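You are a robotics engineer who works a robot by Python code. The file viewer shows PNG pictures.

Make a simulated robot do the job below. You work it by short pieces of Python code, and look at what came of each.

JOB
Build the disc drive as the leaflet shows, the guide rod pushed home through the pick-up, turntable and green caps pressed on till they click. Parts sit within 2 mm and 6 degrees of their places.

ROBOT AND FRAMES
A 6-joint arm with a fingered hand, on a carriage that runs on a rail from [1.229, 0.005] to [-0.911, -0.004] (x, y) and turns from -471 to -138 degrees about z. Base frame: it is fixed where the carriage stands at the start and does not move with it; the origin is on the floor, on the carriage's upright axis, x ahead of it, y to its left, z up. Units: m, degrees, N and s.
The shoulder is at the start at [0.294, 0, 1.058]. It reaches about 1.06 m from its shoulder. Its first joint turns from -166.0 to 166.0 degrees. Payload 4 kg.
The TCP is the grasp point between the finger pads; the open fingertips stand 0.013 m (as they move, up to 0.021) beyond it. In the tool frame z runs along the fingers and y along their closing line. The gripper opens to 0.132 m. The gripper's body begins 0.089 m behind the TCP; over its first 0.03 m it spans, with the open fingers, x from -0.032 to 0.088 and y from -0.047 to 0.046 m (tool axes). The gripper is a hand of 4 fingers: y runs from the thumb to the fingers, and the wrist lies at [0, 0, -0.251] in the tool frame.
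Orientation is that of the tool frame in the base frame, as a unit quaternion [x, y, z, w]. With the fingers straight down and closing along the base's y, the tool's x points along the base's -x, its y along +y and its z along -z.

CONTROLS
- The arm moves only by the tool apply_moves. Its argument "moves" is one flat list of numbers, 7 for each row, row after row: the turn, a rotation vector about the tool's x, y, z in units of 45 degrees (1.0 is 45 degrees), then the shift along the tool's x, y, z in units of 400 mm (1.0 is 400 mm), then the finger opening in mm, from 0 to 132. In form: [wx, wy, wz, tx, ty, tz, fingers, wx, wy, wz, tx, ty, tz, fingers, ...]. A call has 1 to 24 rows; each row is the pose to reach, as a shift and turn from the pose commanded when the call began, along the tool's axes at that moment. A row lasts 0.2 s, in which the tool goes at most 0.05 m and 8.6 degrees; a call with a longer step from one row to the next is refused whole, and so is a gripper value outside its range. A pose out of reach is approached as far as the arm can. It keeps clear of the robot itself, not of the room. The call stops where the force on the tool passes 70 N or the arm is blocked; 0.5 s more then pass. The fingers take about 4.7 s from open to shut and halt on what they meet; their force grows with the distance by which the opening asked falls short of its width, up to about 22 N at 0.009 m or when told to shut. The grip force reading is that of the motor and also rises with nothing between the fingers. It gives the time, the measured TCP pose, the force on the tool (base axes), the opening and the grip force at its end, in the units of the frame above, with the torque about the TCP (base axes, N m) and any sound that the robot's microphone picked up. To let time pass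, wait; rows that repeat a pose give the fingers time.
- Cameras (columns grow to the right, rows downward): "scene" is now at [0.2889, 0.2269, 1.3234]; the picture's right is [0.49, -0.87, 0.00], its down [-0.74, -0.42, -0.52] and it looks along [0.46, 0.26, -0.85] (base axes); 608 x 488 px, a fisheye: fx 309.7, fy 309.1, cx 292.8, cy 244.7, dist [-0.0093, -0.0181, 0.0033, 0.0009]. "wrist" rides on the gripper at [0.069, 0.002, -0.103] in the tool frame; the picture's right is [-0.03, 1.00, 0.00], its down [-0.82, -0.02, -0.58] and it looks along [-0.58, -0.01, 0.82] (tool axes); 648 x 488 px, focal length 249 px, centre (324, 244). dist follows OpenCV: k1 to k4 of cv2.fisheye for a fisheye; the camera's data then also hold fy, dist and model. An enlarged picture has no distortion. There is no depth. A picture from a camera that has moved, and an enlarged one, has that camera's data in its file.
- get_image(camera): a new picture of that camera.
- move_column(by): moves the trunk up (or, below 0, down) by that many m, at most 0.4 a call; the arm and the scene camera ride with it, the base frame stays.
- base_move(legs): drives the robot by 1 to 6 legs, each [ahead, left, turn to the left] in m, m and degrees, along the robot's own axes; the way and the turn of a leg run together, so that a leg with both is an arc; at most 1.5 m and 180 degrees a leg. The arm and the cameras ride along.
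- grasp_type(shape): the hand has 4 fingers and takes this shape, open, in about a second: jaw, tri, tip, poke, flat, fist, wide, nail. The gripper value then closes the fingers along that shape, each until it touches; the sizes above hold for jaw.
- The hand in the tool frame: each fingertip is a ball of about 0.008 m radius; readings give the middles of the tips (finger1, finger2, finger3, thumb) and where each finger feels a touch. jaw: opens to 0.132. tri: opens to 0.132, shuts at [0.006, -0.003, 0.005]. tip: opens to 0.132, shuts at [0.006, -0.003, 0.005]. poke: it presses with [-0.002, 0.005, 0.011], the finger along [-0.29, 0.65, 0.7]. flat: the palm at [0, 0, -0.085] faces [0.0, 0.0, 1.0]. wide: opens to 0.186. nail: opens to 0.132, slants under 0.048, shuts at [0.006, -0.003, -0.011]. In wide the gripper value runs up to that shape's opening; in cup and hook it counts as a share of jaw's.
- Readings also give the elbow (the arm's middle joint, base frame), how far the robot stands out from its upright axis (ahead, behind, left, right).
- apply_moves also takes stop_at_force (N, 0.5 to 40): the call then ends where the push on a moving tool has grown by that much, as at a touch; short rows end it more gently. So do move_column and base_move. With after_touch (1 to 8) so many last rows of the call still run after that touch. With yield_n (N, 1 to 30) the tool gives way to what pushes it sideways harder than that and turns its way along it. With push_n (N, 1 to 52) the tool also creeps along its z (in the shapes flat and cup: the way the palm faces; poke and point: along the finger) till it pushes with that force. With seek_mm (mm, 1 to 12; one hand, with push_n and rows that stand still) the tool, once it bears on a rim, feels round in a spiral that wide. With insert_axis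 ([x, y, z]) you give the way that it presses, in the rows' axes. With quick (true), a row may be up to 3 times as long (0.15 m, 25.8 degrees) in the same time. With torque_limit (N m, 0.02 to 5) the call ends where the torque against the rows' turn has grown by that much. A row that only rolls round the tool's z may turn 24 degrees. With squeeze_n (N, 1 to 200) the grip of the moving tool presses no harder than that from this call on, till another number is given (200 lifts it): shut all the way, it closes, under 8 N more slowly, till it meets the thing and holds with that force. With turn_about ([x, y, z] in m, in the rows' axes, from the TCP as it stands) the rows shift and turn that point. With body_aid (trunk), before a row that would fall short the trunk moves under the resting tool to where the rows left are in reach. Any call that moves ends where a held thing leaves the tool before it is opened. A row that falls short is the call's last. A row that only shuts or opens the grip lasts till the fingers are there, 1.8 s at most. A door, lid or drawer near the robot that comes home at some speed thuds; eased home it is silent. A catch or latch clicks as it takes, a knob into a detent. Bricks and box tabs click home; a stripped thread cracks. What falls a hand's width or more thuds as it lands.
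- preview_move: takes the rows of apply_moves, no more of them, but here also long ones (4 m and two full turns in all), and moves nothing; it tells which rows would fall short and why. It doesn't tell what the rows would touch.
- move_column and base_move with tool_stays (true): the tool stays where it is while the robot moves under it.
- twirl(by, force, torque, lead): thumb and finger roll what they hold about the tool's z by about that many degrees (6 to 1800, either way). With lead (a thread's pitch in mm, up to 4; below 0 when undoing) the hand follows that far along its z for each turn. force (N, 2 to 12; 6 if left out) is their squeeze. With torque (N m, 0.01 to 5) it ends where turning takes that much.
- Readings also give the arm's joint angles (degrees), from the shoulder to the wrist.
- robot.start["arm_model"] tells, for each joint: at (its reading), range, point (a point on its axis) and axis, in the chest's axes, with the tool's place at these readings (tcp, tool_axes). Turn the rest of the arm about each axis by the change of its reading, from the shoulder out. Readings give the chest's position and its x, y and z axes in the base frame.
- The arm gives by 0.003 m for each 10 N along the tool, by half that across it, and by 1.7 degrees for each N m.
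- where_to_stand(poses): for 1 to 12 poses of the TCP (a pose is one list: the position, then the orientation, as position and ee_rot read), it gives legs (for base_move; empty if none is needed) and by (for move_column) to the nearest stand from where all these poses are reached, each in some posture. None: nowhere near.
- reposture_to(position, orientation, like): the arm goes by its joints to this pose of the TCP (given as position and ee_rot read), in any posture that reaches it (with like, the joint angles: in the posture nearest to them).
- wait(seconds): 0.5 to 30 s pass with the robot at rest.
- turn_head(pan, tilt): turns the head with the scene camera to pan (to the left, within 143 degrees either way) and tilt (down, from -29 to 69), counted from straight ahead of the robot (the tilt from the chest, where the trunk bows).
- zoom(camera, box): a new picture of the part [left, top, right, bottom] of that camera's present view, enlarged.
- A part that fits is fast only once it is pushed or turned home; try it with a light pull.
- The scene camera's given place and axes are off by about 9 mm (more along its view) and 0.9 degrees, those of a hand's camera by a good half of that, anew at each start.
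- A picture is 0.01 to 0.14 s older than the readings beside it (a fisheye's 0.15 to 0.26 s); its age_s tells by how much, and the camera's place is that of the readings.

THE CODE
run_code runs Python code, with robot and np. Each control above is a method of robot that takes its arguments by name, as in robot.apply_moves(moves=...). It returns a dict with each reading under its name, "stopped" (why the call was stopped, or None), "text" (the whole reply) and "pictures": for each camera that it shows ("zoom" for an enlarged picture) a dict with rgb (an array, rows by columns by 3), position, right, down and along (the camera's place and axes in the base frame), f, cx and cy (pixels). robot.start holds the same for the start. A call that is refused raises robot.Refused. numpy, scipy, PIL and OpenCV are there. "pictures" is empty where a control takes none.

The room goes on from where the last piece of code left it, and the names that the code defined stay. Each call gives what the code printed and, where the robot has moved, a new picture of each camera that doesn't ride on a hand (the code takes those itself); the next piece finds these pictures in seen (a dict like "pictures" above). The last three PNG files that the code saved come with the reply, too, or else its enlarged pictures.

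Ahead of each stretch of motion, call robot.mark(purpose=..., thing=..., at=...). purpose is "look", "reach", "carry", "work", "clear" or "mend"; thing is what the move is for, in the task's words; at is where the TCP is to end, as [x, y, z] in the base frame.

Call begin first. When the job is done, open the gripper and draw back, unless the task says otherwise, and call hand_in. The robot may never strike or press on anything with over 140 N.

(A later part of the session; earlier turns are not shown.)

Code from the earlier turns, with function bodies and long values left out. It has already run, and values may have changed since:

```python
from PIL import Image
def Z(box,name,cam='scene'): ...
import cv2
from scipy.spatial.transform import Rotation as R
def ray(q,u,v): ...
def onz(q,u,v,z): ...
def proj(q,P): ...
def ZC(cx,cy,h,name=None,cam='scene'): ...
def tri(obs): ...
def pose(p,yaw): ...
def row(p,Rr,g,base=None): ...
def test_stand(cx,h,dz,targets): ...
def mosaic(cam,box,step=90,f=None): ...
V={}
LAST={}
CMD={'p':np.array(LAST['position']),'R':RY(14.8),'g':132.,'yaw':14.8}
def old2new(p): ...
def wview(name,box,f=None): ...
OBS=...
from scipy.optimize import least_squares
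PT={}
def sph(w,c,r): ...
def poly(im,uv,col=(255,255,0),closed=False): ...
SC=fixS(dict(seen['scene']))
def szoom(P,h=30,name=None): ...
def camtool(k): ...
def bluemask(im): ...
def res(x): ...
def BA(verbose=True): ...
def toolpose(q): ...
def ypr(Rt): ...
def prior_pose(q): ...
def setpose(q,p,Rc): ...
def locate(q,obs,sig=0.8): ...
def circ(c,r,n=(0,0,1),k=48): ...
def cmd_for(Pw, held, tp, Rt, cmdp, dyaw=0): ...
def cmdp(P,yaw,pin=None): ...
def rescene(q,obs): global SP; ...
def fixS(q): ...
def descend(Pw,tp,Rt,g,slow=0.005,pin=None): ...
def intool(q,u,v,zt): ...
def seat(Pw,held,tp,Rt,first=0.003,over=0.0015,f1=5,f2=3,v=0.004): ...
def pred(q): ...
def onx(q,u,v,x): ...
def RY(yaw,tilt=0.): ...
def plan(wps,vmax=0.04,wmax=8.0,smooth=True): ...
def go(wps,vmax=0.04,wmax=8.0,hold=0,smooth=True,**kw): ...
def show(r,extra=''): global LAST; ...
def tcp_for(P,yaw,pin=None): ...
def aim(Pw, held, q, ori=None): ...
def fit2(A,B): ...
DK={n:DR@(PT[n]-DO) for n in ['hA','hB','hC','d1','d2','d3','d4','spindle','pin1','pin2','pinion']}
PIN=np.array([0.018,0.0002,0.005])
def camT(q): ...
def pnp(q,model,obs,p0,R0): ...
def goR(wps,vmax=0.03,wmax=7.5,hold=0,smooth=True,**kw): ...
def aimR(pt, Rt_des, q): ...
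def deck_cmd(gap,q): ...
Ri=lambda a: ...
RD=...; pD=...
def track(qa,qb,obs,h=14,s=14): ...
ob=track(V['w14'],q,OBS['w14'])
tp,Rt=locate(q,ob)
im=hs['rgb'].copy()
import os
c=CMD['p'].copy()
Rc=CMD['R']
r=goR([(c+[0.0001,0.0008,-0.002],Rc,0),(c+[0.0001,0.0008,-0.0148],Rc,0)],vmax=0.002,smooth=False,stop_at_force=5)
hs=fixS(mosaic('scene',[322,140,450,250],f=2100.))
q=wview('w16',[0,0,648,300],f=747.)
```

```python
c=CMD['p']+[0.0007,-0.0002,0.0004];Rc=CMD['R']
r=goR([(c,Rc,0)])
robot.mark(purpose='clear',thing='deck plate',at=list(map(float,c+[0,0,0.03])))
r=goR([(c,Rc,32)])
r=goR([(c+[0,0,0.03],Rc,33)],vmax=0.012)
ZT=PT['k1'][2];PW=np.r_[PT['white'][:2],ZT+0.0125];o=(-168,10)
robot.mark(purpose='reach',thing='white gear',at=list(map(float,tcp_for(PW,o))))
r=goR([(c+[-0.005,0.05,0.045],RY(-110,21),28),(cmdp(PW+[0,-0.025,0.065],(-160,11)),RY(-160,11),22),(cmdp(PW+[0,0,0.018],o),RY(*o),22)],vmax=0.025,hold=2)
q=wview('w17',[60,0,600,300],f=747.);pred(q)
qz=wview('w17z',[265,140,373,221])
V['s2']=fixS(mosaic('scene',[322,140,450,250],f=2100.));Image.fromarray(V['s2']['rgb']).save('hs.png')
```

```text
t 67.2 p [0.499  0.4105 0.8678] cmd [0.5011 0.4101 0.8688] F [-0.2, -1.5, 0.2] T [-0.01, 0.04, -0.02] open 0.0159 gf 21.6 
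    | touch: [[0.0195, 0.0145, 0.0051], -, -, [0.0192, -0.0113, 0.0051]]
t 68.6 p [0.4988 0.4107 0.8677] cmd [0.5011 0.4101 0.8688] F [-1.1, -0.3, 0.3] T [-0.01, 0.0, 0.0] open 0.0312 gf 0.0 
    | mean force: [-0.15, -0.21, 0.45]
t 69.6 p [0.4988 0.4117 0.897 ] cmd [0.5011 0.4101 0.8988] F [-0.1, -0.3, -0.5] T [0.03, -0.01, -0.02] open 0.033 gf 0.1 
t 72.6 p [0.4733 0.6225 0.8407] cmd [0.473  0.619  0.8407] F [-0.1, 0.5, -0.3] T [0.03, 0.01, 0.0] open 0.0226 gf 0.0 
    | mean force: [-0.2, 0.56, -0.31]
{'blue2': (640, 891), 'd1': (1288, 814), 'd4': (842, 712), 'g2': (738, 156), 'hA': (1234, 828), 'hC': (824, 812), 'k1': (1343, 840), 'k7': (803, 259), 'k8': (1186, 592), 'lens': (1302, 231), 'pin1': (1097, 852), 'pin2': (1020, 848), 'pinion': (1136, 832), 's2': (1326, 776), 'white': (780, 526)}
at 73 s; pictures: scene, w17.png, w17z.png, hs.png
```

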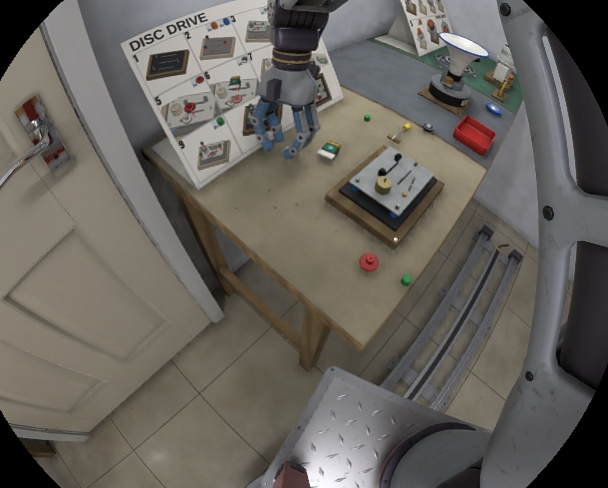

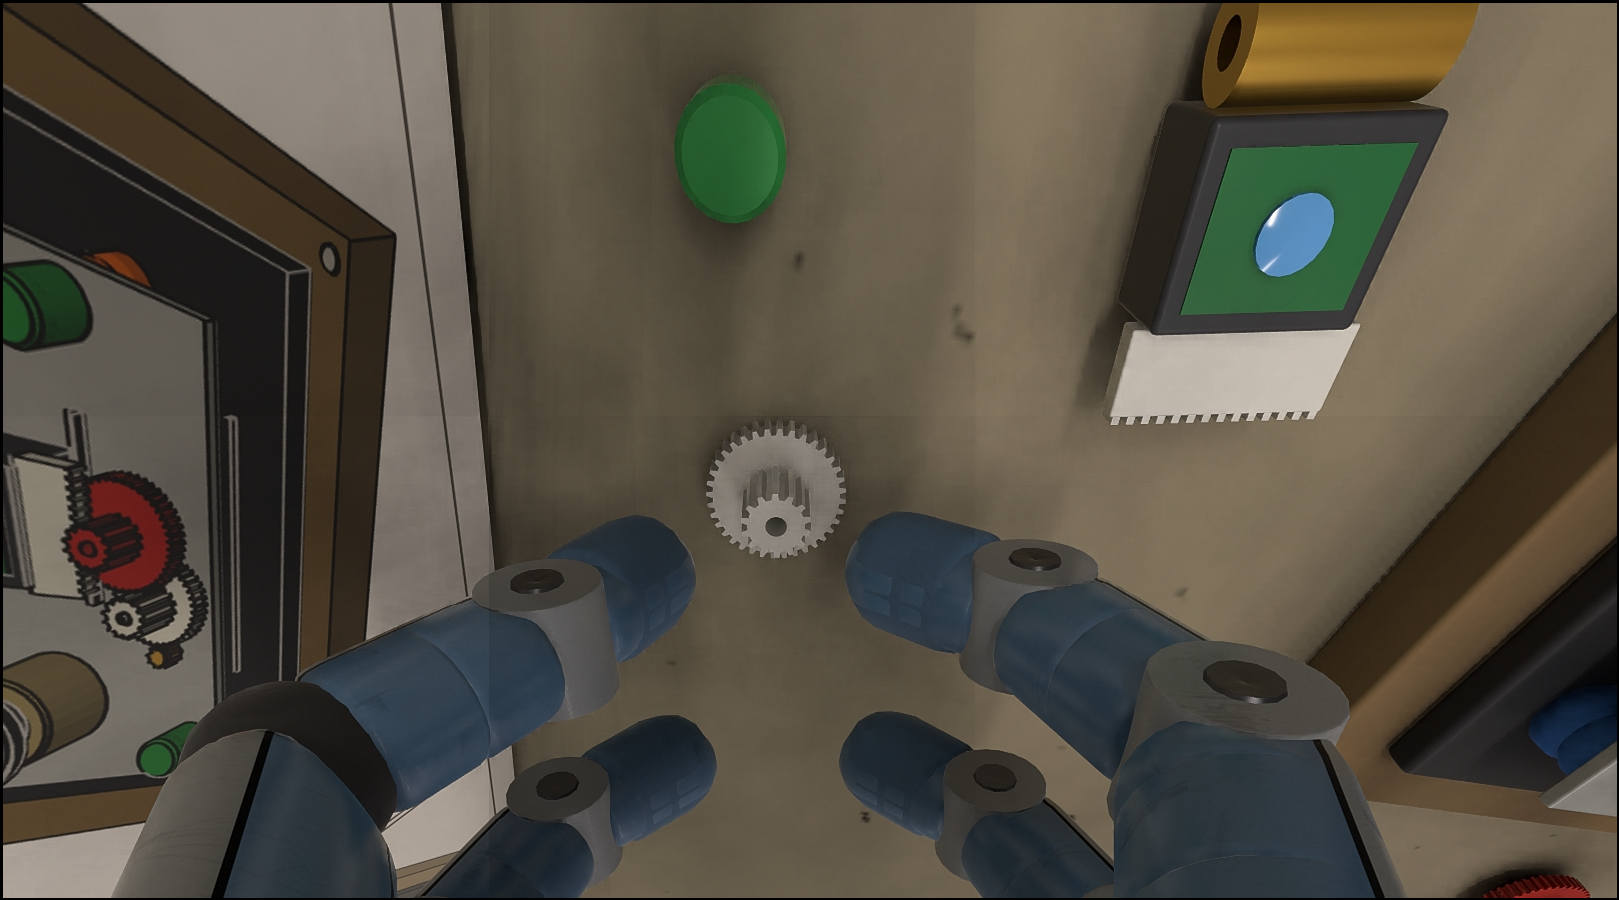

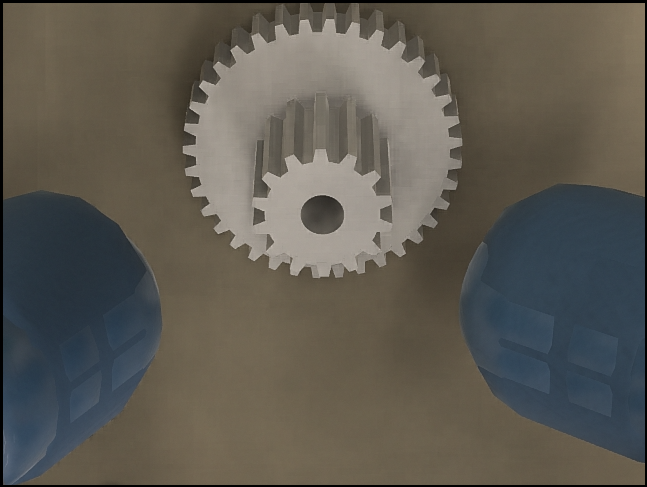

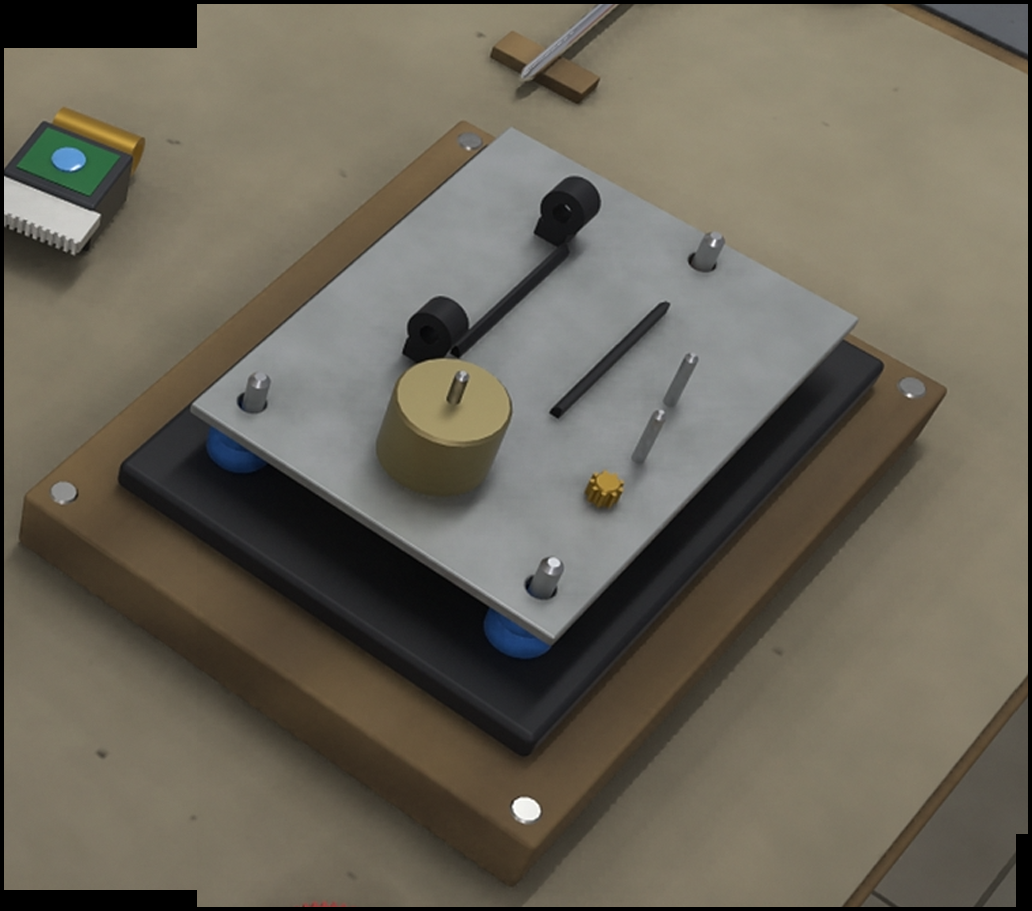

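```python
OBS['w17']=dict(g2=(730,156),k7=(798.5,260),lens=(1295,234),white=(776,526.5),k8=(1181,592))
OBS['s2']=dict(s1=(526,809.5),s2=(64,492.5),s3=(470,141),s4=(911.5,387),postA=(553.5,564),postB=(259,378.5),postC=(715,238.5),lens=(68.5,159.5),k1=(102,754),rodtip=(521,79.5))
BA(False)
SP={k:V['s2'][k] for k in ['position','right','down','along']};SC.update(SP)
tp,Rt=locate(V['w17'],OBS['w17'])
def same(qz,q):
    for k in ['position','right','down','along']: qz[k]=q[k]
    return qz
same(V['w17z'],V['w17'])
ey=PT['hB']-PT['hA'];ey[2]=0;ey/=np.linalg.norm(ey);ex=np.cross(ey,[0,0,1]);DR=np.array([ex,ey,[0,0,1]]);DO=(PT['hA']+PT['hB'])/2
DK={n:DR@(PT[n]-DO) for n in ['hA','hB','hC','d1','d2','d3','d4','spindle','pin1','pin2','pinion']}
ZT=PT['k1'][2]
DOBS=[(V['s2'],dict(d1=(553,639),d2=(191,407),d3=(511,127),d4=(859,319),spindle=(461.5,375),pin1=(659.5,413),pin2=(692.5,356),pinion=(606.5,483)))]
def fitdeck():
    global DP,DRz
    f=lambda x:np.concatenate([(proj(q,x[:3]+R.from_euler('z',x[3]).apply([DK[n] for n in ob]))-np.array(list(ob.values()))).ravel() for q,ob in DOBS])
    s=least_squares(f,[0.4855,0.427,0.8443,0],x_scale=0.001,loss='soft_l1');DP=s.x[:3];DRz=R.from_euler('z',s.x[3])
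    print('deck',DP*1000,np.degrees(s.x[3]),'rel posts',(DP-(PT['postA']+PT['postB'])/2)*1000,'rms',np.sqrt(np.mean(s.fun**2)))
    for n in DK: PT['D_'+n]=DP+DRz.apply(DK[n])
fitdeck()
def topview(q,c,half=0.02,n=500):
    g=np.linspace(-half,half,n);X,Y=np.meshgrid(g,-g);uv=proj(q,np.stack([X+c[0],Y+c[1],X*0+c[2]],-1)).astype(np.float32)
    return cv2.remap(q['rgb'],uv[...,0],uv[...,1],cv2.INTER_CUBIC)
def teeth(q,c,r,Ns,a0=0,a1=360,ch=lambda v:v.mean(-1)):
    a=np.radians(np.linspace(a0,a1,1440,endpoint=False));uv=proj(q,np.array(c)+r*np.c_[np.cos(a),np.sin(a),0*a]).astype(np.float32)
    v=ch(cv2.remap(q['rgb'],uv[None,:,0],uv[None,:,1],cv2.INTER_LINEAR)[0].astype(float));v-=v.mean()
    F={N:(v*np.exp(1j*N*a)).mean() for N in Ns};N=max(F,key=lambda k:abs(F[k]))
    return N,round(np.degrees(np.angle(F[N]))/N,2),round(abs(F[N]),1)
print(PT['white'][2]-ZT)
wz=V['w17z']
for h in [0.0035,0.004,0.0045,0.005]: print(h,teeth(V['w17'],np.r_[PT['white'][:2],ZT+h],0.012,range(28,42)))
print('white pinion',teeth(wz,PT['white'],0.0055,range(10,18)))
print('brass',teeth(V['w1'],PT['pinion'],0.0034,range(7,13),ch=lambda v:v[...,0]-v[...,2]),'deck dir then',np.degrees(np.arctan2(ex[1],ex[0])))
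print('red pinion',teeth(V['w2'],PT['red'],0.0055,range(10,18),ch=lambda v:v[...,0]),PT['red'][2]-ZT)
for h in [0.008,0.009,0.01]: print(h,teeth(V['w2'],np.r_[PT['red'][:2],ZT+h],0.0143,range(38,52),ch=lambda v:v[...,0]-v[...,1]))
Image.fromarray(np.hstack([topview(V['w17'],np.r_[PT['white'][:2],ZT+0.004]),topview(V['w1'],PT['pinion']),topview(V['w2'],np.r_[PT['red'][:2],ZT+0.009])])).save('t.png')
```

```text
scene [ 2.56 -2.36 23.51] [-0.14  0.21  0.32]
wrist [1.21 2.47 2.71] [-0.22  0.7   0.02]
e [ 0.38 -0.64  0.37] [-0.05  0.03  0.  ] {'g2': [0.2, 0.0], 'k7': [-0.2, -0.0], 'lens': [-0.1, -0.1], 'white': [-0.0, 0.0], 'k8': [0.2, 0.2]}
tool [472.54 621.38 840.36] [-167.84    9.75   -2.01] minus cmd [-0.44  2.39 -0.33] minus reading [-0.76 -1.12 -0.34]
deck [483.8795 427.2151 846.2081] -0.06427391093568208 rel posts [-1.8687 -0.0654 -6.006 ] rms 1.2782444464968832
0.013934976722330905
0.0035 (36, np.float64(-2.36), np.float64(16.5))
0.004 (36, np.float64(-2.44), np.float64(18.9))
0.0045 (36, np.float64(-2.5), np.float64(14.8))
0.005 (37, np.float64(-1.94), np.float64(13.2))
white pinion (14, np.float64(11.48), np.float64(16.8))
brass (9, np.float64(3.07), np.float64(33.7)) deck dir then 83.12057637493916
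red pinion (14, np.float64(2.37), np.float64(17.3)) 0.017857110133128407
0.008 (44, np.float64(2.39), np.float64(14.2))
0.009 (44, np.float64(2.44), np.float64(18.9))
0.01 (43, np.float64(-3.76), np.float64(10.1))
at 73 s; pictures: t.png
```

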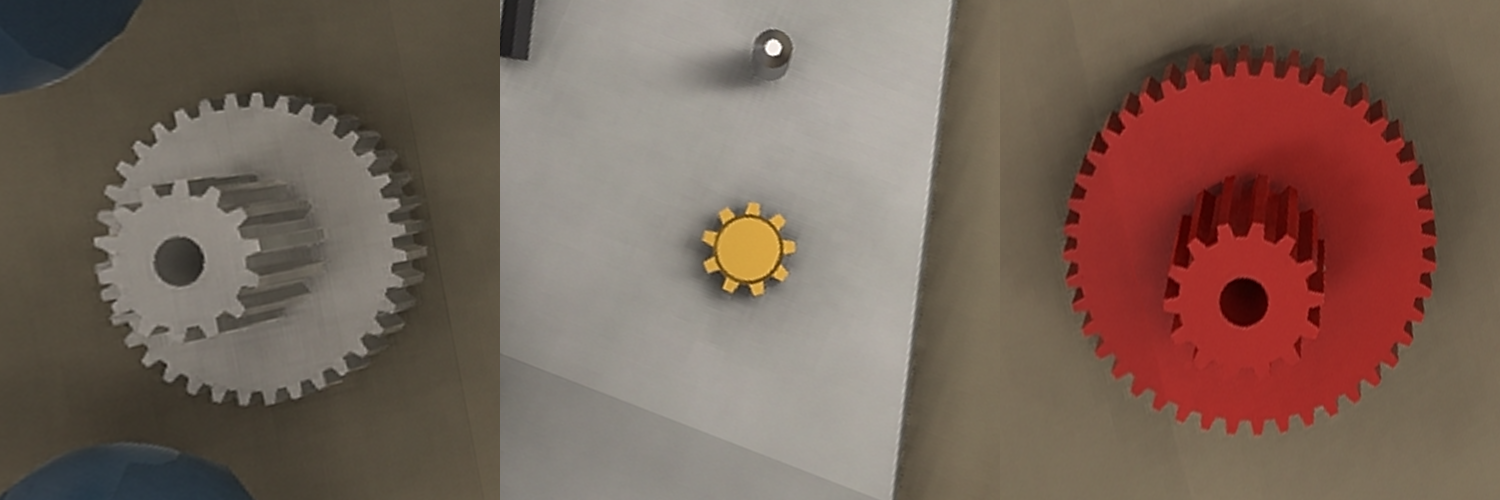

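```python
V['s2']['p0']=V['s1']['p0'];V['s2']['R0']=V['s1']['R0'];V['s2']['e']=np.zeros(6)
BA(False)
SP={k:V['s2'][k] for k in ['position','right','down','along']};SC.update(SP)
def fitdeck():
    global DP,DRz
    f=lambda x:np.concatenate([(proj(q,x[:3]+R.from_euler('z',x[3]).apply([DK[n] for n in ob]))-np.array(list(ob.values()))).ravel() for q,ob in DOBS]+[[(x[2]-(PT['postA'][2]-0.0078))/0.0001]])
    s=least_squares(f,[0.4855,0.427,0.8443,0],x_scale=0.001);DP=s.x[:3];DRz=R.from_euler('z',s.x[3])
    print('deck',DP*1000,np.degrees(s.x[3]),'rel posts',(DP-(PT['postA']+PT['postB'])/2)*1000,np.round(s.fun,1))
    for n in DK: PT['D_'+n]=DP+DRz.apply(DK[n])
locate(V['w16'],dict(postB=(811,311.5),postA=(886,690.5),postC=(1511.5,576),k1=(407,278),red=(529,633),k6=(421.5,552.5)))
DOBS.append((V['w16'],dict(d1=(842,689),d2=(694.5,177),spindle=(963,641.5),pin1=(1119.5,698.5),pinion=(1035.5,663))))
fitdeck()
tp,Rt=locate(V['w17'],OBS['w17']);ZT=PT['k1'][2]
def descend(Pw,tp,Rt,g,slow=0.005,pin=None,f=4):
    d=np.array(Pw)-(tp+Rt.apply(PIN if pin is None else pin));print('delta',d*1000);assert np.abs(d[:2]).max()<0.004
    t=CMD['p']+d;y=CMD['R']
    return goR([(t+[0,0,-d[2]*0.5],y,g),(t,y,g)],vmax=slow,stop_at_force=f)
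r=descend(np.r_[PT['white'][:2],ZT+0.0122],tp,Rt,18)
print(r['position'][2]-V['w17']['tcp'][0][2])
```

```text
scene [ 3.05 -3.29 25.47] [-0.19  0.19  0.42]
wrist [1.18 2.49 2.73] [-0.22  0.72 -0.02]
e [ 0.85  0.39 -0.13] [-0.25 -0.05  0.1 ] {'postB': [-0.0, -0.8], 'postA': [0.0, 0.3], 'postC': [0.1, 0.3], 'k1': [0.2, 2.0], 'red': [0.6, -0.5], 'k6': [-0.8, -0.4]}
tool [499.13 412.15 868.74] [-90.46  -2.18 -25.2 ] minus cmd [-1.31  1.9   0.35] minus reading [0.13 1.75 1.04]
deck [485.1292 427.4529 844.7777] 0.1290640409837965 rel posts [-0.6865  0.1679 -7.4339] [-0.5 -0.1  1.4 -2.7 -2.3  1.2 -2.9  0.7  0.6  0.5 -0.2  1.8 -1.5  1.3  0.3  0.3 -0.2 -1.7  2.5  1.9  0.  -0.4 -0.1 -1.2 -1.3 -2.5  3.8]
e [ 0.23 -0.64  0.31] [-0.05  0.04  0.01] {'g2': [0.2, 0.0], 'k7': [-0.2, -0.1], 'lens': [-0.1, -0.1], 'white': [-0.0, 0.0], 'k8': [0.2, 0.2]}
tool [472.39 621.38 840.3 ] [-167.83    9.75   -2.02] minus cmd [-0.59  2.39 -0.39] minus reading [-0.91 -1.12 -0.4 ]
delta [ -0.2007  -0.9837 -17.7672]
t 73.8 p [0.4727 0.6187 0.8221] cmd [0.4728 0.618  0.8229] F [-0.2, -0.1, -0.3] T [0.01, 0.03, 0.01] open 0.0168 gf 0.1 
-0.01859999999999995
at 74 s; pictures: scene
```

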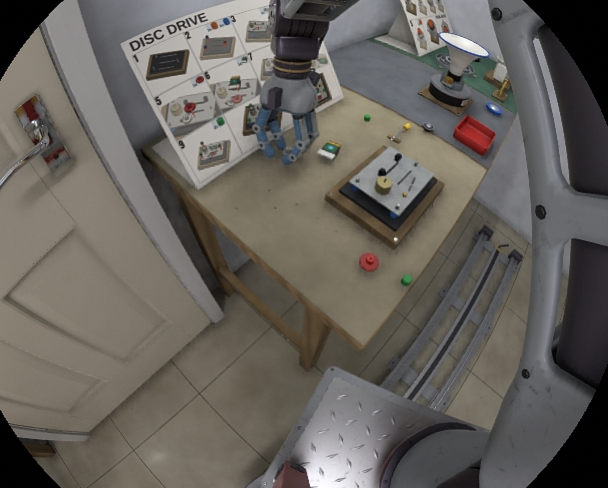

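```python
def warp_track(qa,qb,names,h=20,s=14,plane=None):
    # find landmarks of located view qa in new view qb by warping level patches
    w=setpose(dict(qb),*prior_pose(qb)) if qb['cam']=='wrist' else qb;out={}
    for n in names:
        P=PT[n];u,v=proj(w,P);H,W=qb['rgb'].shape[:2]
        if not(h+5<u<W-h-5 and h+5<v<H-h-5): continue
        cs=np.array([[-h,-h],[h,-h],[h,h],[-h,h]],float)
        src=np.array([proj(qa,onz(w,u+a,v+b,P[2])) for a,b in cs])
        Hm=cv2.getPerspectiveTransform(np.float32(src),np.float32(cs+h))
        a=cv2.warpPerspective(qa['rgb'],Hm,(2*h+1,2*h+1));b=cv2.getRectSubPix(qb['rgb'],(2*(h+s)+1,2*(h+s)+1),(u,v))
        m=cv2.matchTemplate(b,a,cv2.TM_CCOEFF_NORMED);_,mx,_,(x,y)=cv2.minMaxLoc(m)
        if 0<x<2*s and 0<y<2*s and mx>0.75:
            sub=lambda l,c,r:0.5*(l-r)/(l-2*c+r)
            out[n]=(round(float(u+x-s+sub(*m[y,x-1:x+2])),1),round(float(v+y-s+sub(*m[y-1:y+2,x])),1))
    return out
def wview(name,box,f=None,save=True):
    q=mosaic('wrist',box,f=f);q['tcp']=(np.array(LAST['position']),R.from_quat(LAST['ee_rot']));q['cmd']=(CMD['p'].copy(),CMD['R']);q['tips']=np.array(LAST['fingertips']);q['j']=LAST['joint angles']
    V[name]=q
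    if save: Image.fromarray(q['rgb']).save(name+'.png')
    return q
q=wview('w18',[60,0,600,300],f=747.,save=False)
ob=warp_track(V['w17'],q,['k7','k8'],h=14);ob.update(warp_track(V['w17'],q,['lens'],h=55));ob.update(warp_track(V['w17'],q,['white'],h=20));print(ob)
tp,Rt=locate(q,ob);print((tp+Rt.apply(PIN)-np.r_[PT['white'][:2],ZT])*1000)
qz=wview('w18z',[265,145,373,226])
```

```text
{'k7': (787.7, 291.7), 'lens': (1357.7, 268.1), 'white': (764.3, 583.5)}
e [ 0.14 -0.93 -0.12] [-0.01 -0.    0.01] {'k7': [-0.1, 0.1], 'lens': [0.0, 0.0], 'white': [0.1, -0.1]}
tool [472.29 619.64 822.84] [-167.81    9.79   -2.17] minus cmd [-0.49  1.63 -0.09] minus reading [-0.41  0.94  0.74]
[ 0.0916 -0.7713 12.4856]
at 74 s; pictures: w18z.png
```

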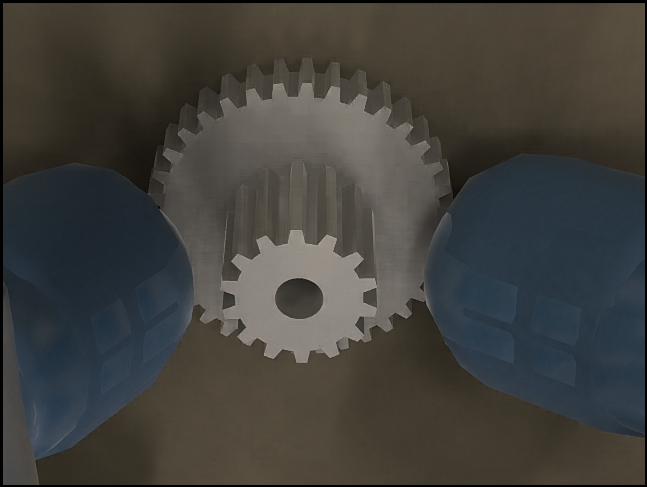

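```python
r=goR([(CMD['p'],CMD['R'],0)],hold=1,squeeze_n=8)
q=wview('w19',[60,0,600,300],f=747.,save=False)
ob=warp_track(V['w17'],q,['k7'],h=14);ob.update(warp_track(V['w17'],q,['lens'],h=55));ob.update(warp_track(V['w17'],q,['g2'],h=95));print(ob)
tp,Rt=locate(q,ob)
qz=same(wview('w19z',[265,145,373,226]),q)
```

```text
t 75.3 p [0.4729 0.6189 0.8225] cmd [0.4728 0.618  0.8229] F [-0.3, 0.7, 2.4] T [-0.03, 0.0, 0.0] open 0.0025 gf 8.1 
    | mean force: [0.09, -0.08, 0.89] | touch: [[0.0212, 0.0117, 0.0138], -, -, [0.0175, -0.0061, 0.0084]]
{'k7': (787.8, 293.3), 'lens': (1355.3, 268.9), 'g2': (707.8, 180.7)}
e [ 0.22 -0.97 -0.18] [-0.01 -0.02 -0.01] {'k7': [0.2, -0.2], 'lens': [-0.0, 0.0], 'g2': [-0.1, 0.1]}
tool [472.49 619.78 823.14] [-167.86    9.69   -2.15] minus cmd [-0.29  1.78  0.22] minus reading [-0.41  0.88  0.64]
at 75 s; pictures: scene, w19z.png
```

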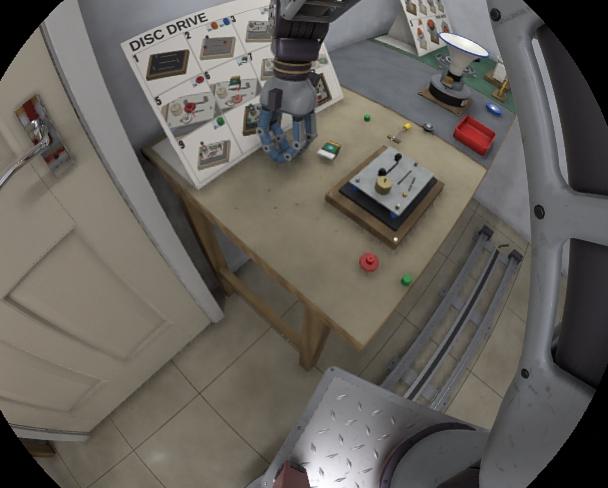

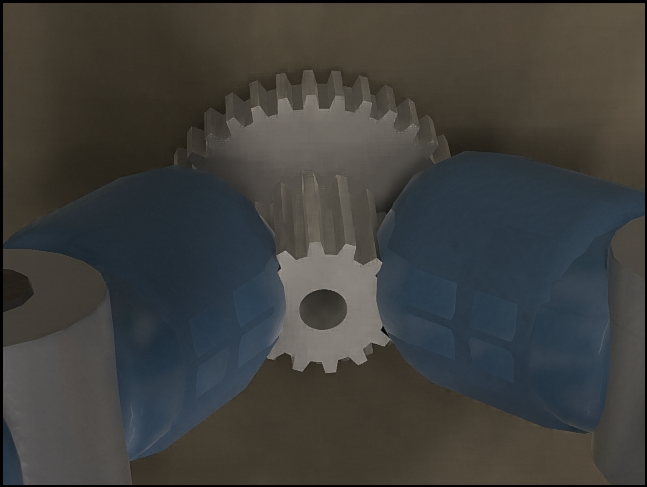

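```python
robot.mark(purpose='carry',thing='white gear',at=list(map(float,tcp_for(PT['D_pin1']-[0,0,0.002],(-170.5,10)))))
r=goR([(CMD['p']+[0,-0.002,0.03],CMD['R'],0)],vmax=0.01,hold=2)
q=wview('w20',[60,0,600,300],f=747.,save=False)
qz=wview('w20z',[265,145,373,226],save=False)
def big(q,box,s=3,name='t',gain=1.):
    l,t,r,b=box;im=cv2.resize(q['rgb'][t:b,l:r],None,fx=s,fy=s,interpolation=cv2.INTER_CUBIC);im=np.clip(im*gain,0,255).astype(np.uint8)
    w=dict(q);w.update(rgb=im,f=q['f']*s,cx=(q['cx']-l+0.5)*s-0.5,cy=(q['cy']-t+0.5)*s-0.5)
    if name: Image.fromarray(im).save(name+'.png')
    return w
B=big(qz,[150,40,480,400],3,gain=1.4)
hs=szoom(PT['white']+[0,0,0.025],16,'hs')
```

```text
t 76.6 p [0.4712 0.6175 0.8533] cmd [0.4728 0.616  0.8529] F [0.6, 0.2, -1.7] T [-0.01, 0.04, -0.01] open 0.0024 gf 7.8 
    | mean force: [-0.36, 0.15, 0.13] | touch: [[0.0209, 0.0107, 0.014], -, -, [0.0182, -0.0072, 0.0088]]
at 77 s; pictures: scene, t.png, hs.png
```

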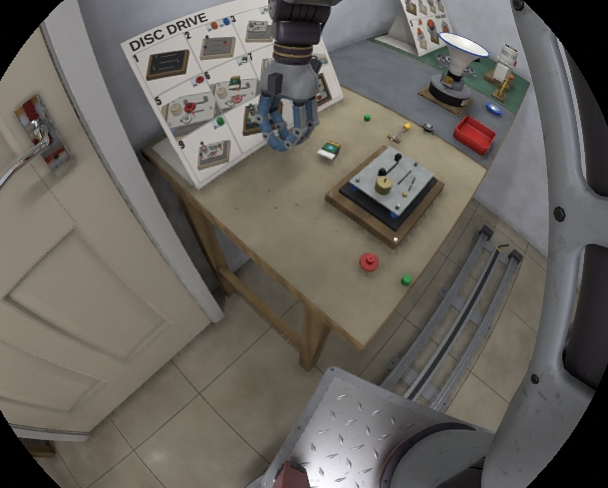

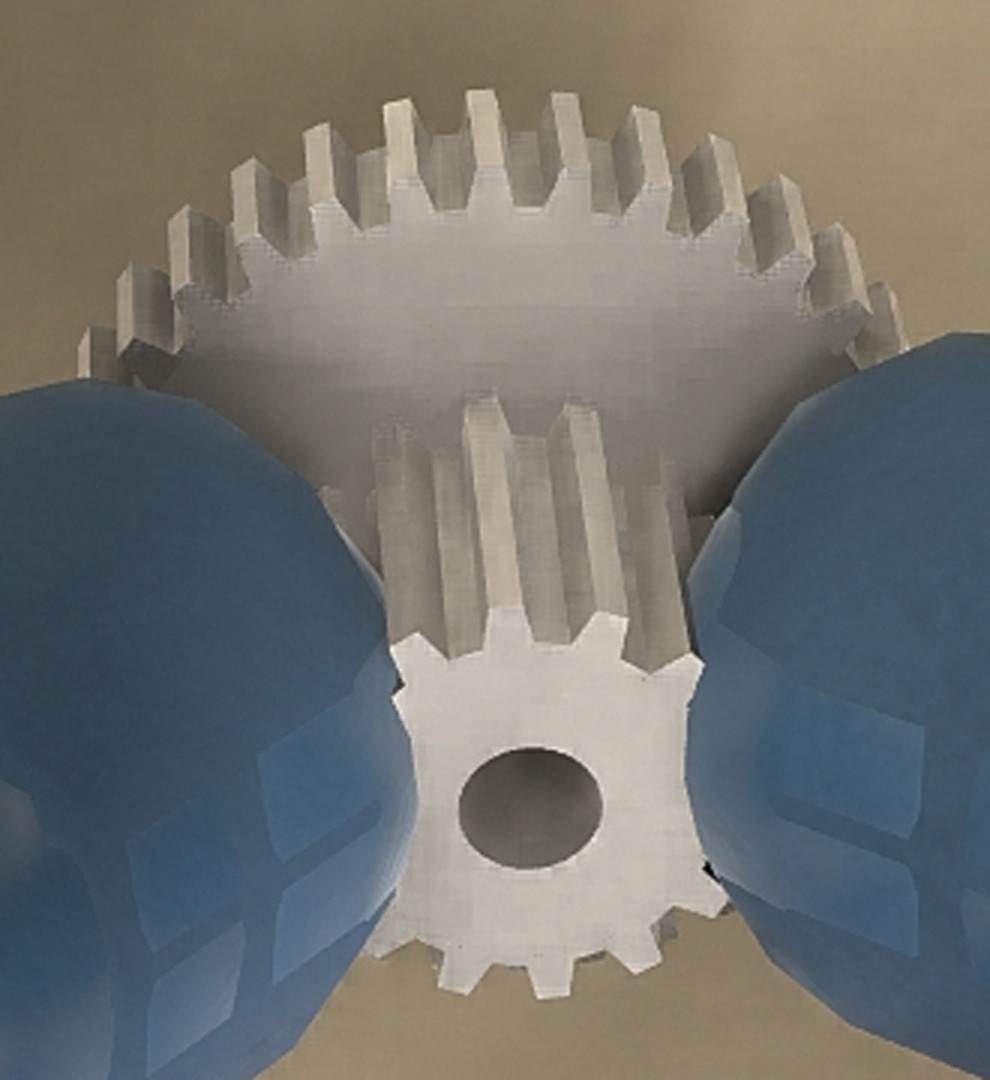

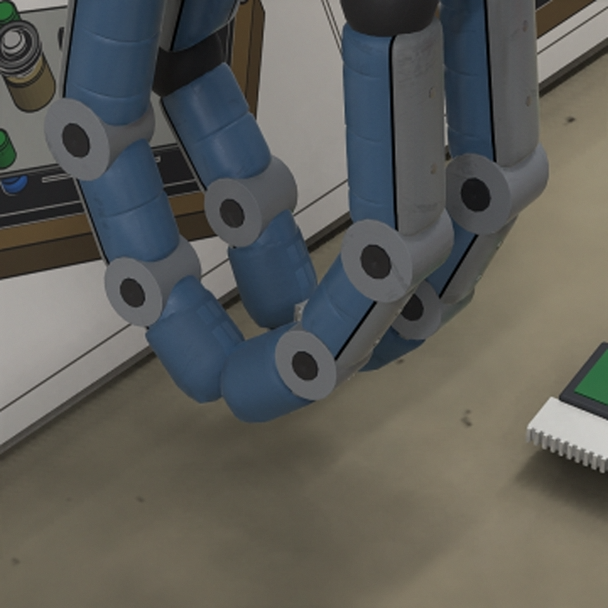

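```python
def pol(r,a,z): return np.array([r*np.cos(np.radians(a)),r*np.sin(np.radians(a)),z])
def gearfit(q,pts,p0,R0,dims,free=False,lock=False):
    # pts: list of (kind,angle,(u,v)); origin at the bottom centre
    def f(x):
        rw,rp,h0,hw,H,da=np.array(dims)+(x[6:12] if free else 0)
        M=np.array([{'wt':pol(rw,a+da*1000,hw),'wb':pol(rw,a+da*1000,h0),'pt':pol(rp,a,H),'pb':pol(rp,a,hw),'h':pol(0,0,H)}[k] for k,a,_ in pts])
        return np.r_[(proj(q,p0+x[:3]+(R.from_rotvec(x[3:6])*R0).apply(M))-np.array([p[2] for p in pts])).ravel(),x[6:12]/[0.001,0.001,0.001,0.001,0.00001,0.003],(x[2:5]*1e6 if lock else [])]
    s=least_squares(f,np.zeros(12),x_scale=0.001,loss='soft_l1',f_scale=2);x=s.x
    C=np.linalg.inv(s.jac.T@s.jac);rms=np.sqrt(np.mean(s.fun[:2*len(pts)]**2))
    print('rms',rms,'sd',np.sqrt(np.diag(C))[:6]*rms*[1e3,1e3,1e3,57,57,57])
    return p0+x[:3],R.from_rotvec(x[3:6])*R0,np.array(dims)+x[6:12]
w=same(V['w18z'],V['w18'])
p18=[('h',0,(299,298.5)),('pt',0,(296,230)),('pb',0,(298,161)),('pt',180,(302,363)),('pt',-25.71,(332,236)),('pt',25.71,(262,238.5)),('pt',77.14,(221,287)),('pt',-77.14,(375,283)),('pt',-102.86,(375,313)),('pt',102.86,(224,317)),
('wt',-3.92,(307,84)),('wb',-3.92,(306.5,57)),('wt',6.08,(278.5,85.5)),('wb',6.08,(279,58.5)),('wt',-13.92,(335,87.5)),('wt',16.08,(251,91.5)),('wt',-23.92,(362,94)),('wt',26.08,(225,103)),('wt',-33.92,(387,106.5)),('wt',36.08,(202,117)),('wt',-43.92,(409,122))]
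pg,Rg,WD=gearfit(w,p18,np.r_[PT['white'][:2],ZT],R.from_euler('z',11.48,degrees=True),[0.01245,0.0062,0,0.004,PT['white'][2]-ZT,0],free=True,lock=True);print(pg,Rg.as_euler('ZYX',degrees=True),WD*1000)
tp,Rt=toolpose(V['w18']);pG0,RG0=Rt.inv().apply(pg-tp),Rt.inv()*Rg
p20=[('wt',a,uv) for a,uv in [(-3.92,(489,165)),(-13.92,(575,168)),(-23.92,(659,186)),(-33.92,(736,215)),(-43.92,(805,255)),(-53.92,(863,308)),(6.08,(404,178)),(16.08,(322,203)),(26.08,(247,241)),(36.08,(183,291)),(46.08,(126,348))]]
p20+=[('wb',a,uv) for a,uv in [(-3.92,(480,90)),(-13.92,(565,93)),(-23.92,(646,109)),(6.08,(397,101)),(16.08,(316,126)),(26.08,(242,164)),(36.08,(178,212)),(46.08,(124,269)),(-33.92,(721,138)),(-43.92,(789,179))]]
p20+=[('pt',a,uv) for a,uv in [(0,(506,608)),(-25.71,(611,615)),(25.71,(405,640)),(180,(553,997)),(205.71,(648,967)),(154.29,(452,990))]]+[('pb',0,(481,400)),('pb',-25.71,(581,403)),('h',0,(530,807))]
pG,RG,_=gearfit(camT(B),p20,pG0,RG0,WD)
print(pG0*1000,pG*1000,(RG0.inv()*RG).as_rotvec(degrees=True),(pG+RG.apply([0,0,0.014]))*1000,(pG0+RG0.apply([0,0,0.014]))*1000)
```

```text
rms 0.9614665591457234 sd [0.0329 0.0268 0.001  0.0001 0.0001 0.2867]
[0.4886 0.6236 0.8023] [12.1212  0.     -0.    ] [12.3793  6.0168 -0.5957  3.7785 13.949  -0.2779]
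rms 2.17586679450544 sd [0.0923 0.0494 0.3303 0.2679 0.3003 0.1513]
[20.1048 -0.5383 17.3063] [19.3106  0.5973 16.4772] [3.7337 0.9239 4.1735] [17.1356  1.5151  2.6777] [17.6677 -0.5226  3.52  ]
at 77 s; pictures: none, as the robot has not moved
```

```python
def part_cmd(Pw,Rw,pH,RH,q):
    Rt_=Rw*RH.inv();return aimR(np.array(Pw)-Rt_.apply(pH),Rt_,q)
def Rzd(a): return R.from_euler('z',a,degrees=True)
pe,Re=part_cmd(PT['D_pin1']+[0,0,0.005],Rzd(19.3),pG,RG,V['w19'])
c=CMD['p'].copy();Rc=CMD['R']
def mid(Ra,Rb,a): return R.from_rotvec((Rb*Ra.inv()).as_rotvec()*a)*Ra
r=goR([(c+[0.004,-0.03,0.04],mid(Rc,Re,0.2),0),(pe+[-0.02,0.10,0.03],mid(Rc,Re,0.6),0),(pe+[-0.002,0.012,0.016],Re,0),(pe,Re,0)],vmax=0.024,hold=2)
q=wview('w21',[60,0,600,300],f=747.)
def pred(q,skip=('d1','d2','d3','d4','hA','hB','hC','pin1','pin2','pinion','spindle','blue1','blue2','orange','white','D_hA','D_hB','D_hC')):
    w=setpose(dict(q),*prior_pose(q));o={}
    for n,P in PT.items():
        if n not in skip and (P-w['position'])@w['along']>0.02:
            u,v=proj(w,P)
            if 0<u<q['rgb'].shape[1] and 0<v<q['rgb'].shape[0]: o[n]=(int(u),int(v))
    print(o)
pred(q)
qz=wview('w21z',[265,145,373,226],save=False)
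print(track(V['w20z'],qz,dict(hole=(326.3,308.7),tooth=(313,95)),h=28))
hs=szoom(PT['D_pin1'],20,'hs')
```

```text
t 79.7 p [0.516  0.3908 0.8837] cmd [0.5152 0.3889 0.8833] F [0.0, 0.3, 0.1] T [-0.03, 0.0, 0.01] open 0.0025 gf 8.0 
    | mean force: [0.03, -0.09, -0.62] | touch: [[0.0212, 0.0097, 0.0118], -, -, [0.0187, -0.0061, 0.0087]]
{'g1': (922, 810), 'k1': (524, 749), 'k2': (66, 859), 'k6': (701, 838), 'k8': (95, 489), 'postA': (749, 705), 'postB': (361, 656), 'red': (742, 838), 's1': (810, 726), 's2': (309, 665), 'r3a': (381, 522), 'r3b': (315, 32), 'D_d1': (777, 722), 'D_d2': (329, 665), 'D_spindle': (555, 680), 'D_pin1': (776, 536), 'D_pin2': (780, 418), 'D_pinion': (756, 582)}
{'hole': (331.6123962402344, 302.3906555175781), 'tooth': (300.9300537109375, 87.47589874267578)}
at 80 s; pictures: scene, w21.png, hs.png
```

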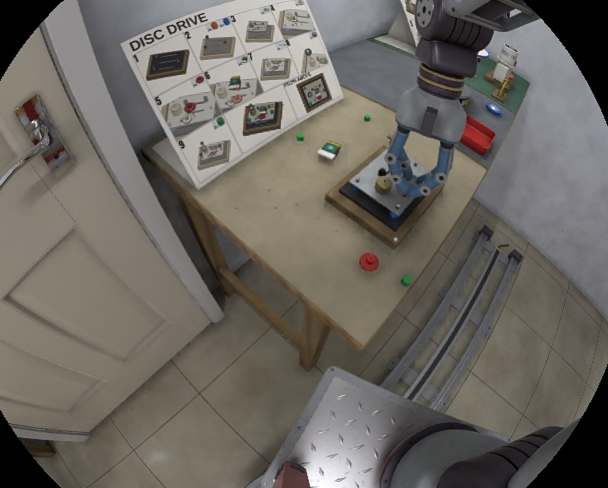

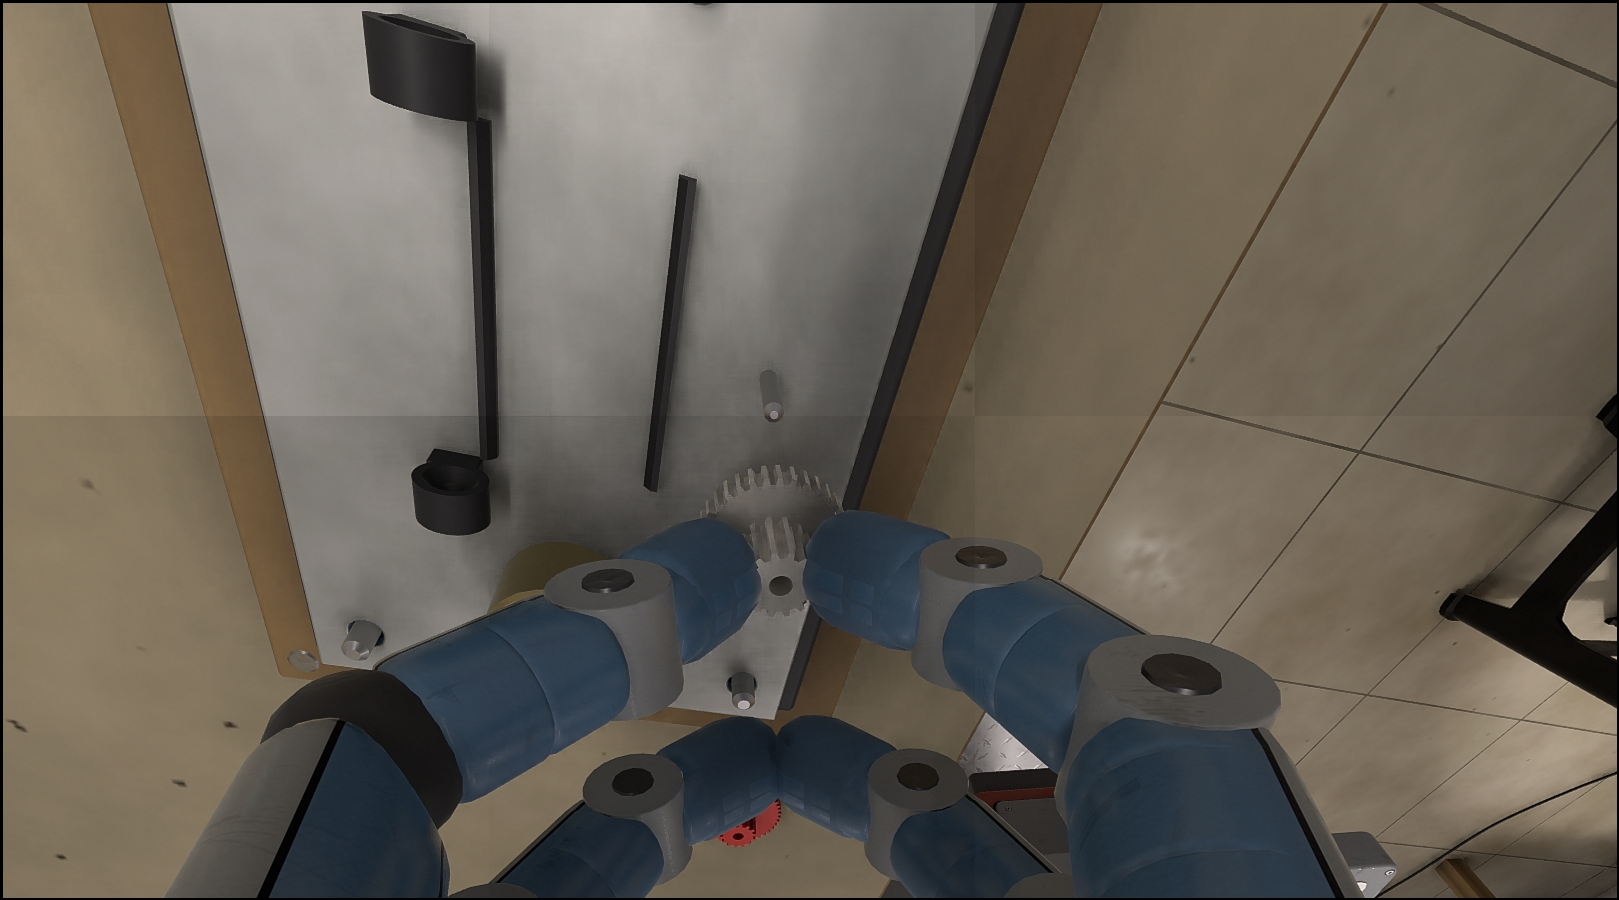

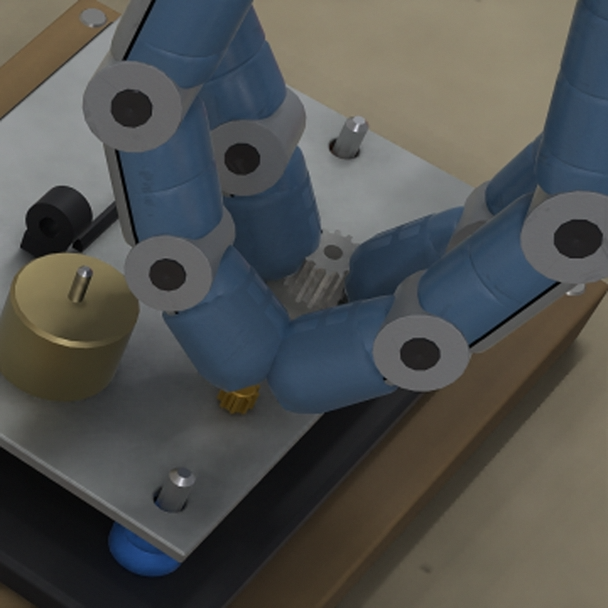

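```python
B=big(V['w21z'],[150,40,480,400],3,gain=1.4)
OBS['w21']=dict(postA=(744,704),postB=(355,653),s2=(302,660.5),red=(738,836.5),k8=(88,485))
tp,Rt=locate(V['w21'],OBS['w21'])
print(proj(V['w21'],PT['D_pin2']),proj(hs,np.array([PT[n] for n in ['postA','postC','D_spindle','s3']])))
print(tri([(V['w21'],774,414.5),(V['s2'],692.5,356)]),PT['D_pin2'])
```

```text
e [-0.2  -1.16  0.23] [-0.01  0.1   0.17] {'postA': [-0.1, -0.6], 'postB': [-0.4, -0.0], 's2': [1.5, 1.3], 'red': [-0.1, 0.3], 'k8': [-0.3, -0.5]}
tool [515.97 390.85 883.18] [-164.89    7.6    -5.97] minus cmd [ 0.74  1.99 -0.08] minus reading [-0.03  0.05 -0.52]
[773.8186 414.8869] [[182.4323 474.9742]
 [357.482  122.3495]
 [ 84.1851 270.9144]
 [ 92.814   17.4588]]
(array([0.5513, 0.3972, 0.8597]), array([0.1, 0.1])) [0.5511 0.3972 0.8594]
at 80 s; pictures: t.png
```

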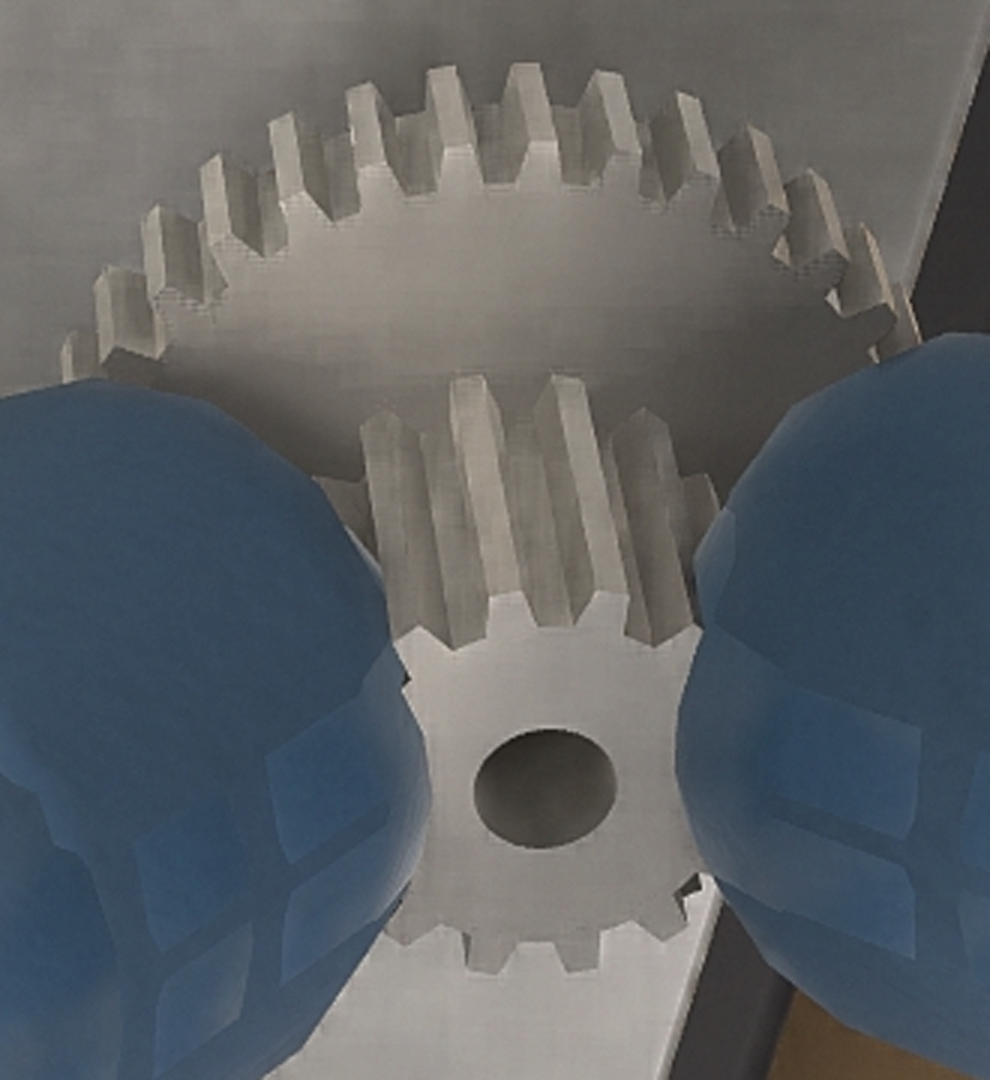

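```python
p21=[('wt',a,uv) for a,uv in [(-3.92,(457,146)),(-13.92,(543,141)),(-23.92,(627,151)),(-33.92,(707,174)),(-43.92,(780,209)),(-53.92,(842,255)),(6.08,(373,165)),(16.08,(295,196)),(26.08,(222,239)),(36.08,(160,294)),(46.08,(107,355))]]
p21+=[('wb',a,uv) for a,uv in [(-3.92,(441,68)),(-13.92,(526,64)),(-23.92,(608,73)),(-33.92,(687,95)),(-43.92,(758,128)),(-53.92,(818,173)),(6.08,(359,86)),(16.08,(281,116)),(26.08,(210,159)),(36.08,(150,211)),(46.08,(100,273))]]
p21+=[('pt',a,uv) for a,uv in [(0,(508,593)),(-25.71,(612,593)),(25.71,(407,634)),(180,(582,970)),(205.71,(677,933)),(154.29,(484,973))]]+[('pb',0,(468,377)),('pb',-25.71,(568,377)),('h',0,(545.5,788))]
pG1,RG1=pG,RG
pG,RG,_=gearfit(camT(B),p21,pG,RG,WD)
print(pG1*1000,pG*1000,(RG1.inv()*RG).as_rotvec(degrees=True),(pG+RG.apply([0,0,0.014]))*1000)
print('bottom rel pin',(tp+Rt.apply(pG)-PT['D_pin1'])*1000,(Rt*RG).as_euler('ZYX',degrees=True))
P,e=tri([(same(B,V['w21']),545.5,788),(hs,333,252)]);print('top by two views',(P-PT['D_pin1'])*1000,e,'by fit',(tp+Rt.apply(pG+RG.apply([0,0,0.014]))-PT['D_pin1'])*1000)
```

```text
rms 2.145422270707806 sd [0.0836 0.0466 0.2828 0.2582 0.2968 0.152 ]
[19.3106  0.5973 16.4772] [20.0622  0.4953 16.7482] [ 1.9833 -1.8214  3.9841] [17.5109  1.9413  3.0588]
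bottom rel pin [1.7068 0.479  4.3378] [23.2932 -1.961   1.8797]
top by two views [ 0.8756 -0.4939 17.1689] [0.2 0.2] by fit [ 1.4486 -0.1322 18.322 ]
at 80 s; pictures: none, as the robot has not moved
```

```python
dG=0.75*Rt.inv().apply(P-(tp+Rt.apply(pG+RG.apply([0,0,0.014]))))
pe,Re=part_cmd(PT['D_pin1']+[0,0,0.0014],Rzd(19.3),pG+dG,RG,V['w21'])
r=goR([(pe,Re,0)],vmax=0.002,wmax=2.5,hold=2)
q=wview('w22',[60,0,600,300],f=747.,save=False)
PT['D_pin2']=tri([(V['w21'],774,414.5),(V['s2'],692.5,356)])[0]*0.5+PT['D_pin2']*0.5
ob=warp_track(V['w21'],q,['postA','postB','s2','D_pin2','red','k8'],h=10);print(ob)
tp,Rt=locate(q,ob)
qz=wview('w22z',[265,145,373,226],save=False)
B2=big(qz,[150,40,480,400],3,gain=1.4,name=None)
def retrack(Ba,Bb,pts,h=45,s=30):
    t=track(Ba,Bb,{i:p[2] for i,p in enumerate(pts)},h=h,s=s);return [(pts[i][0],pts[i][1],t[i]) for i in t]
p22=retrack(B,B2,p21);print(len(p22),len(p21))
pG1,RG1=pG,RG
pG,RG,_=gearfit(camT(B2),p22,pG,RG,WD);print((pG-pG1)*1000,(RG1.inv()*RG).as_rotvec(degrees=True))
print('bottom rel pin',(tp+Rt.apply(pG+dG)-PT['D_pin1'])*1000,(Rt*RG).as_euler('ZYX',degrees=True))
hs=szoom(PT['D_pin1'],20,'hs');print(proj(hs,tp+Rt.apply(pG+dG+RG.apply([0,0,0.014]))))
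```

```text
t 80.6 p [0.5146 0.3911 0.8797] cmd [0.5143 0.3907 0.8816] F [-0.5, 0.5, 0.1] T [0.03, 0.04, -0.04] open 0.0025 gf 8.4 
    | mean force: [0.13, -0.18, 0.27] | touch: [[0.021, 0.01, 0.0122], -, -, [0.0184, -0.0051, 0.0094]]
{'postA': (756.1, 700.4), 'D_pin2': (764.7, 408.7), 'red': (760.3, 827.5), 'k8': (81.7, 529.7)}
e [-0.75  0.03 -0.43] [-0.05  0.06  0.18] {'postA': [0.0, 0.0], 'D_pin2': [-0.2, -0.1], 'red': [0.0, 0.0], 'k8': [0.1, 0.1]}
tool [514.15 392.29 880.88] [-168.78    9.2    -7.94] minus cmd [-0.12  1.59 -0.7 ] minus reading [-0.45  1.19  1.18]
31 31
rms 3.5819788543012505 sd [0.1287 0.0718 0.4467 0.4082 0.453  0.2496]
[ 0.1238  0.0277 -0.4865] [0.0164 0.221  0.03  ]
bottom rel pin [-0.6524 -0.3652  1.2388] [19.3334  0.2343 -0.0599]
[323.8926 262.3034]
at 81 s; pictures: scene, hs.png
```

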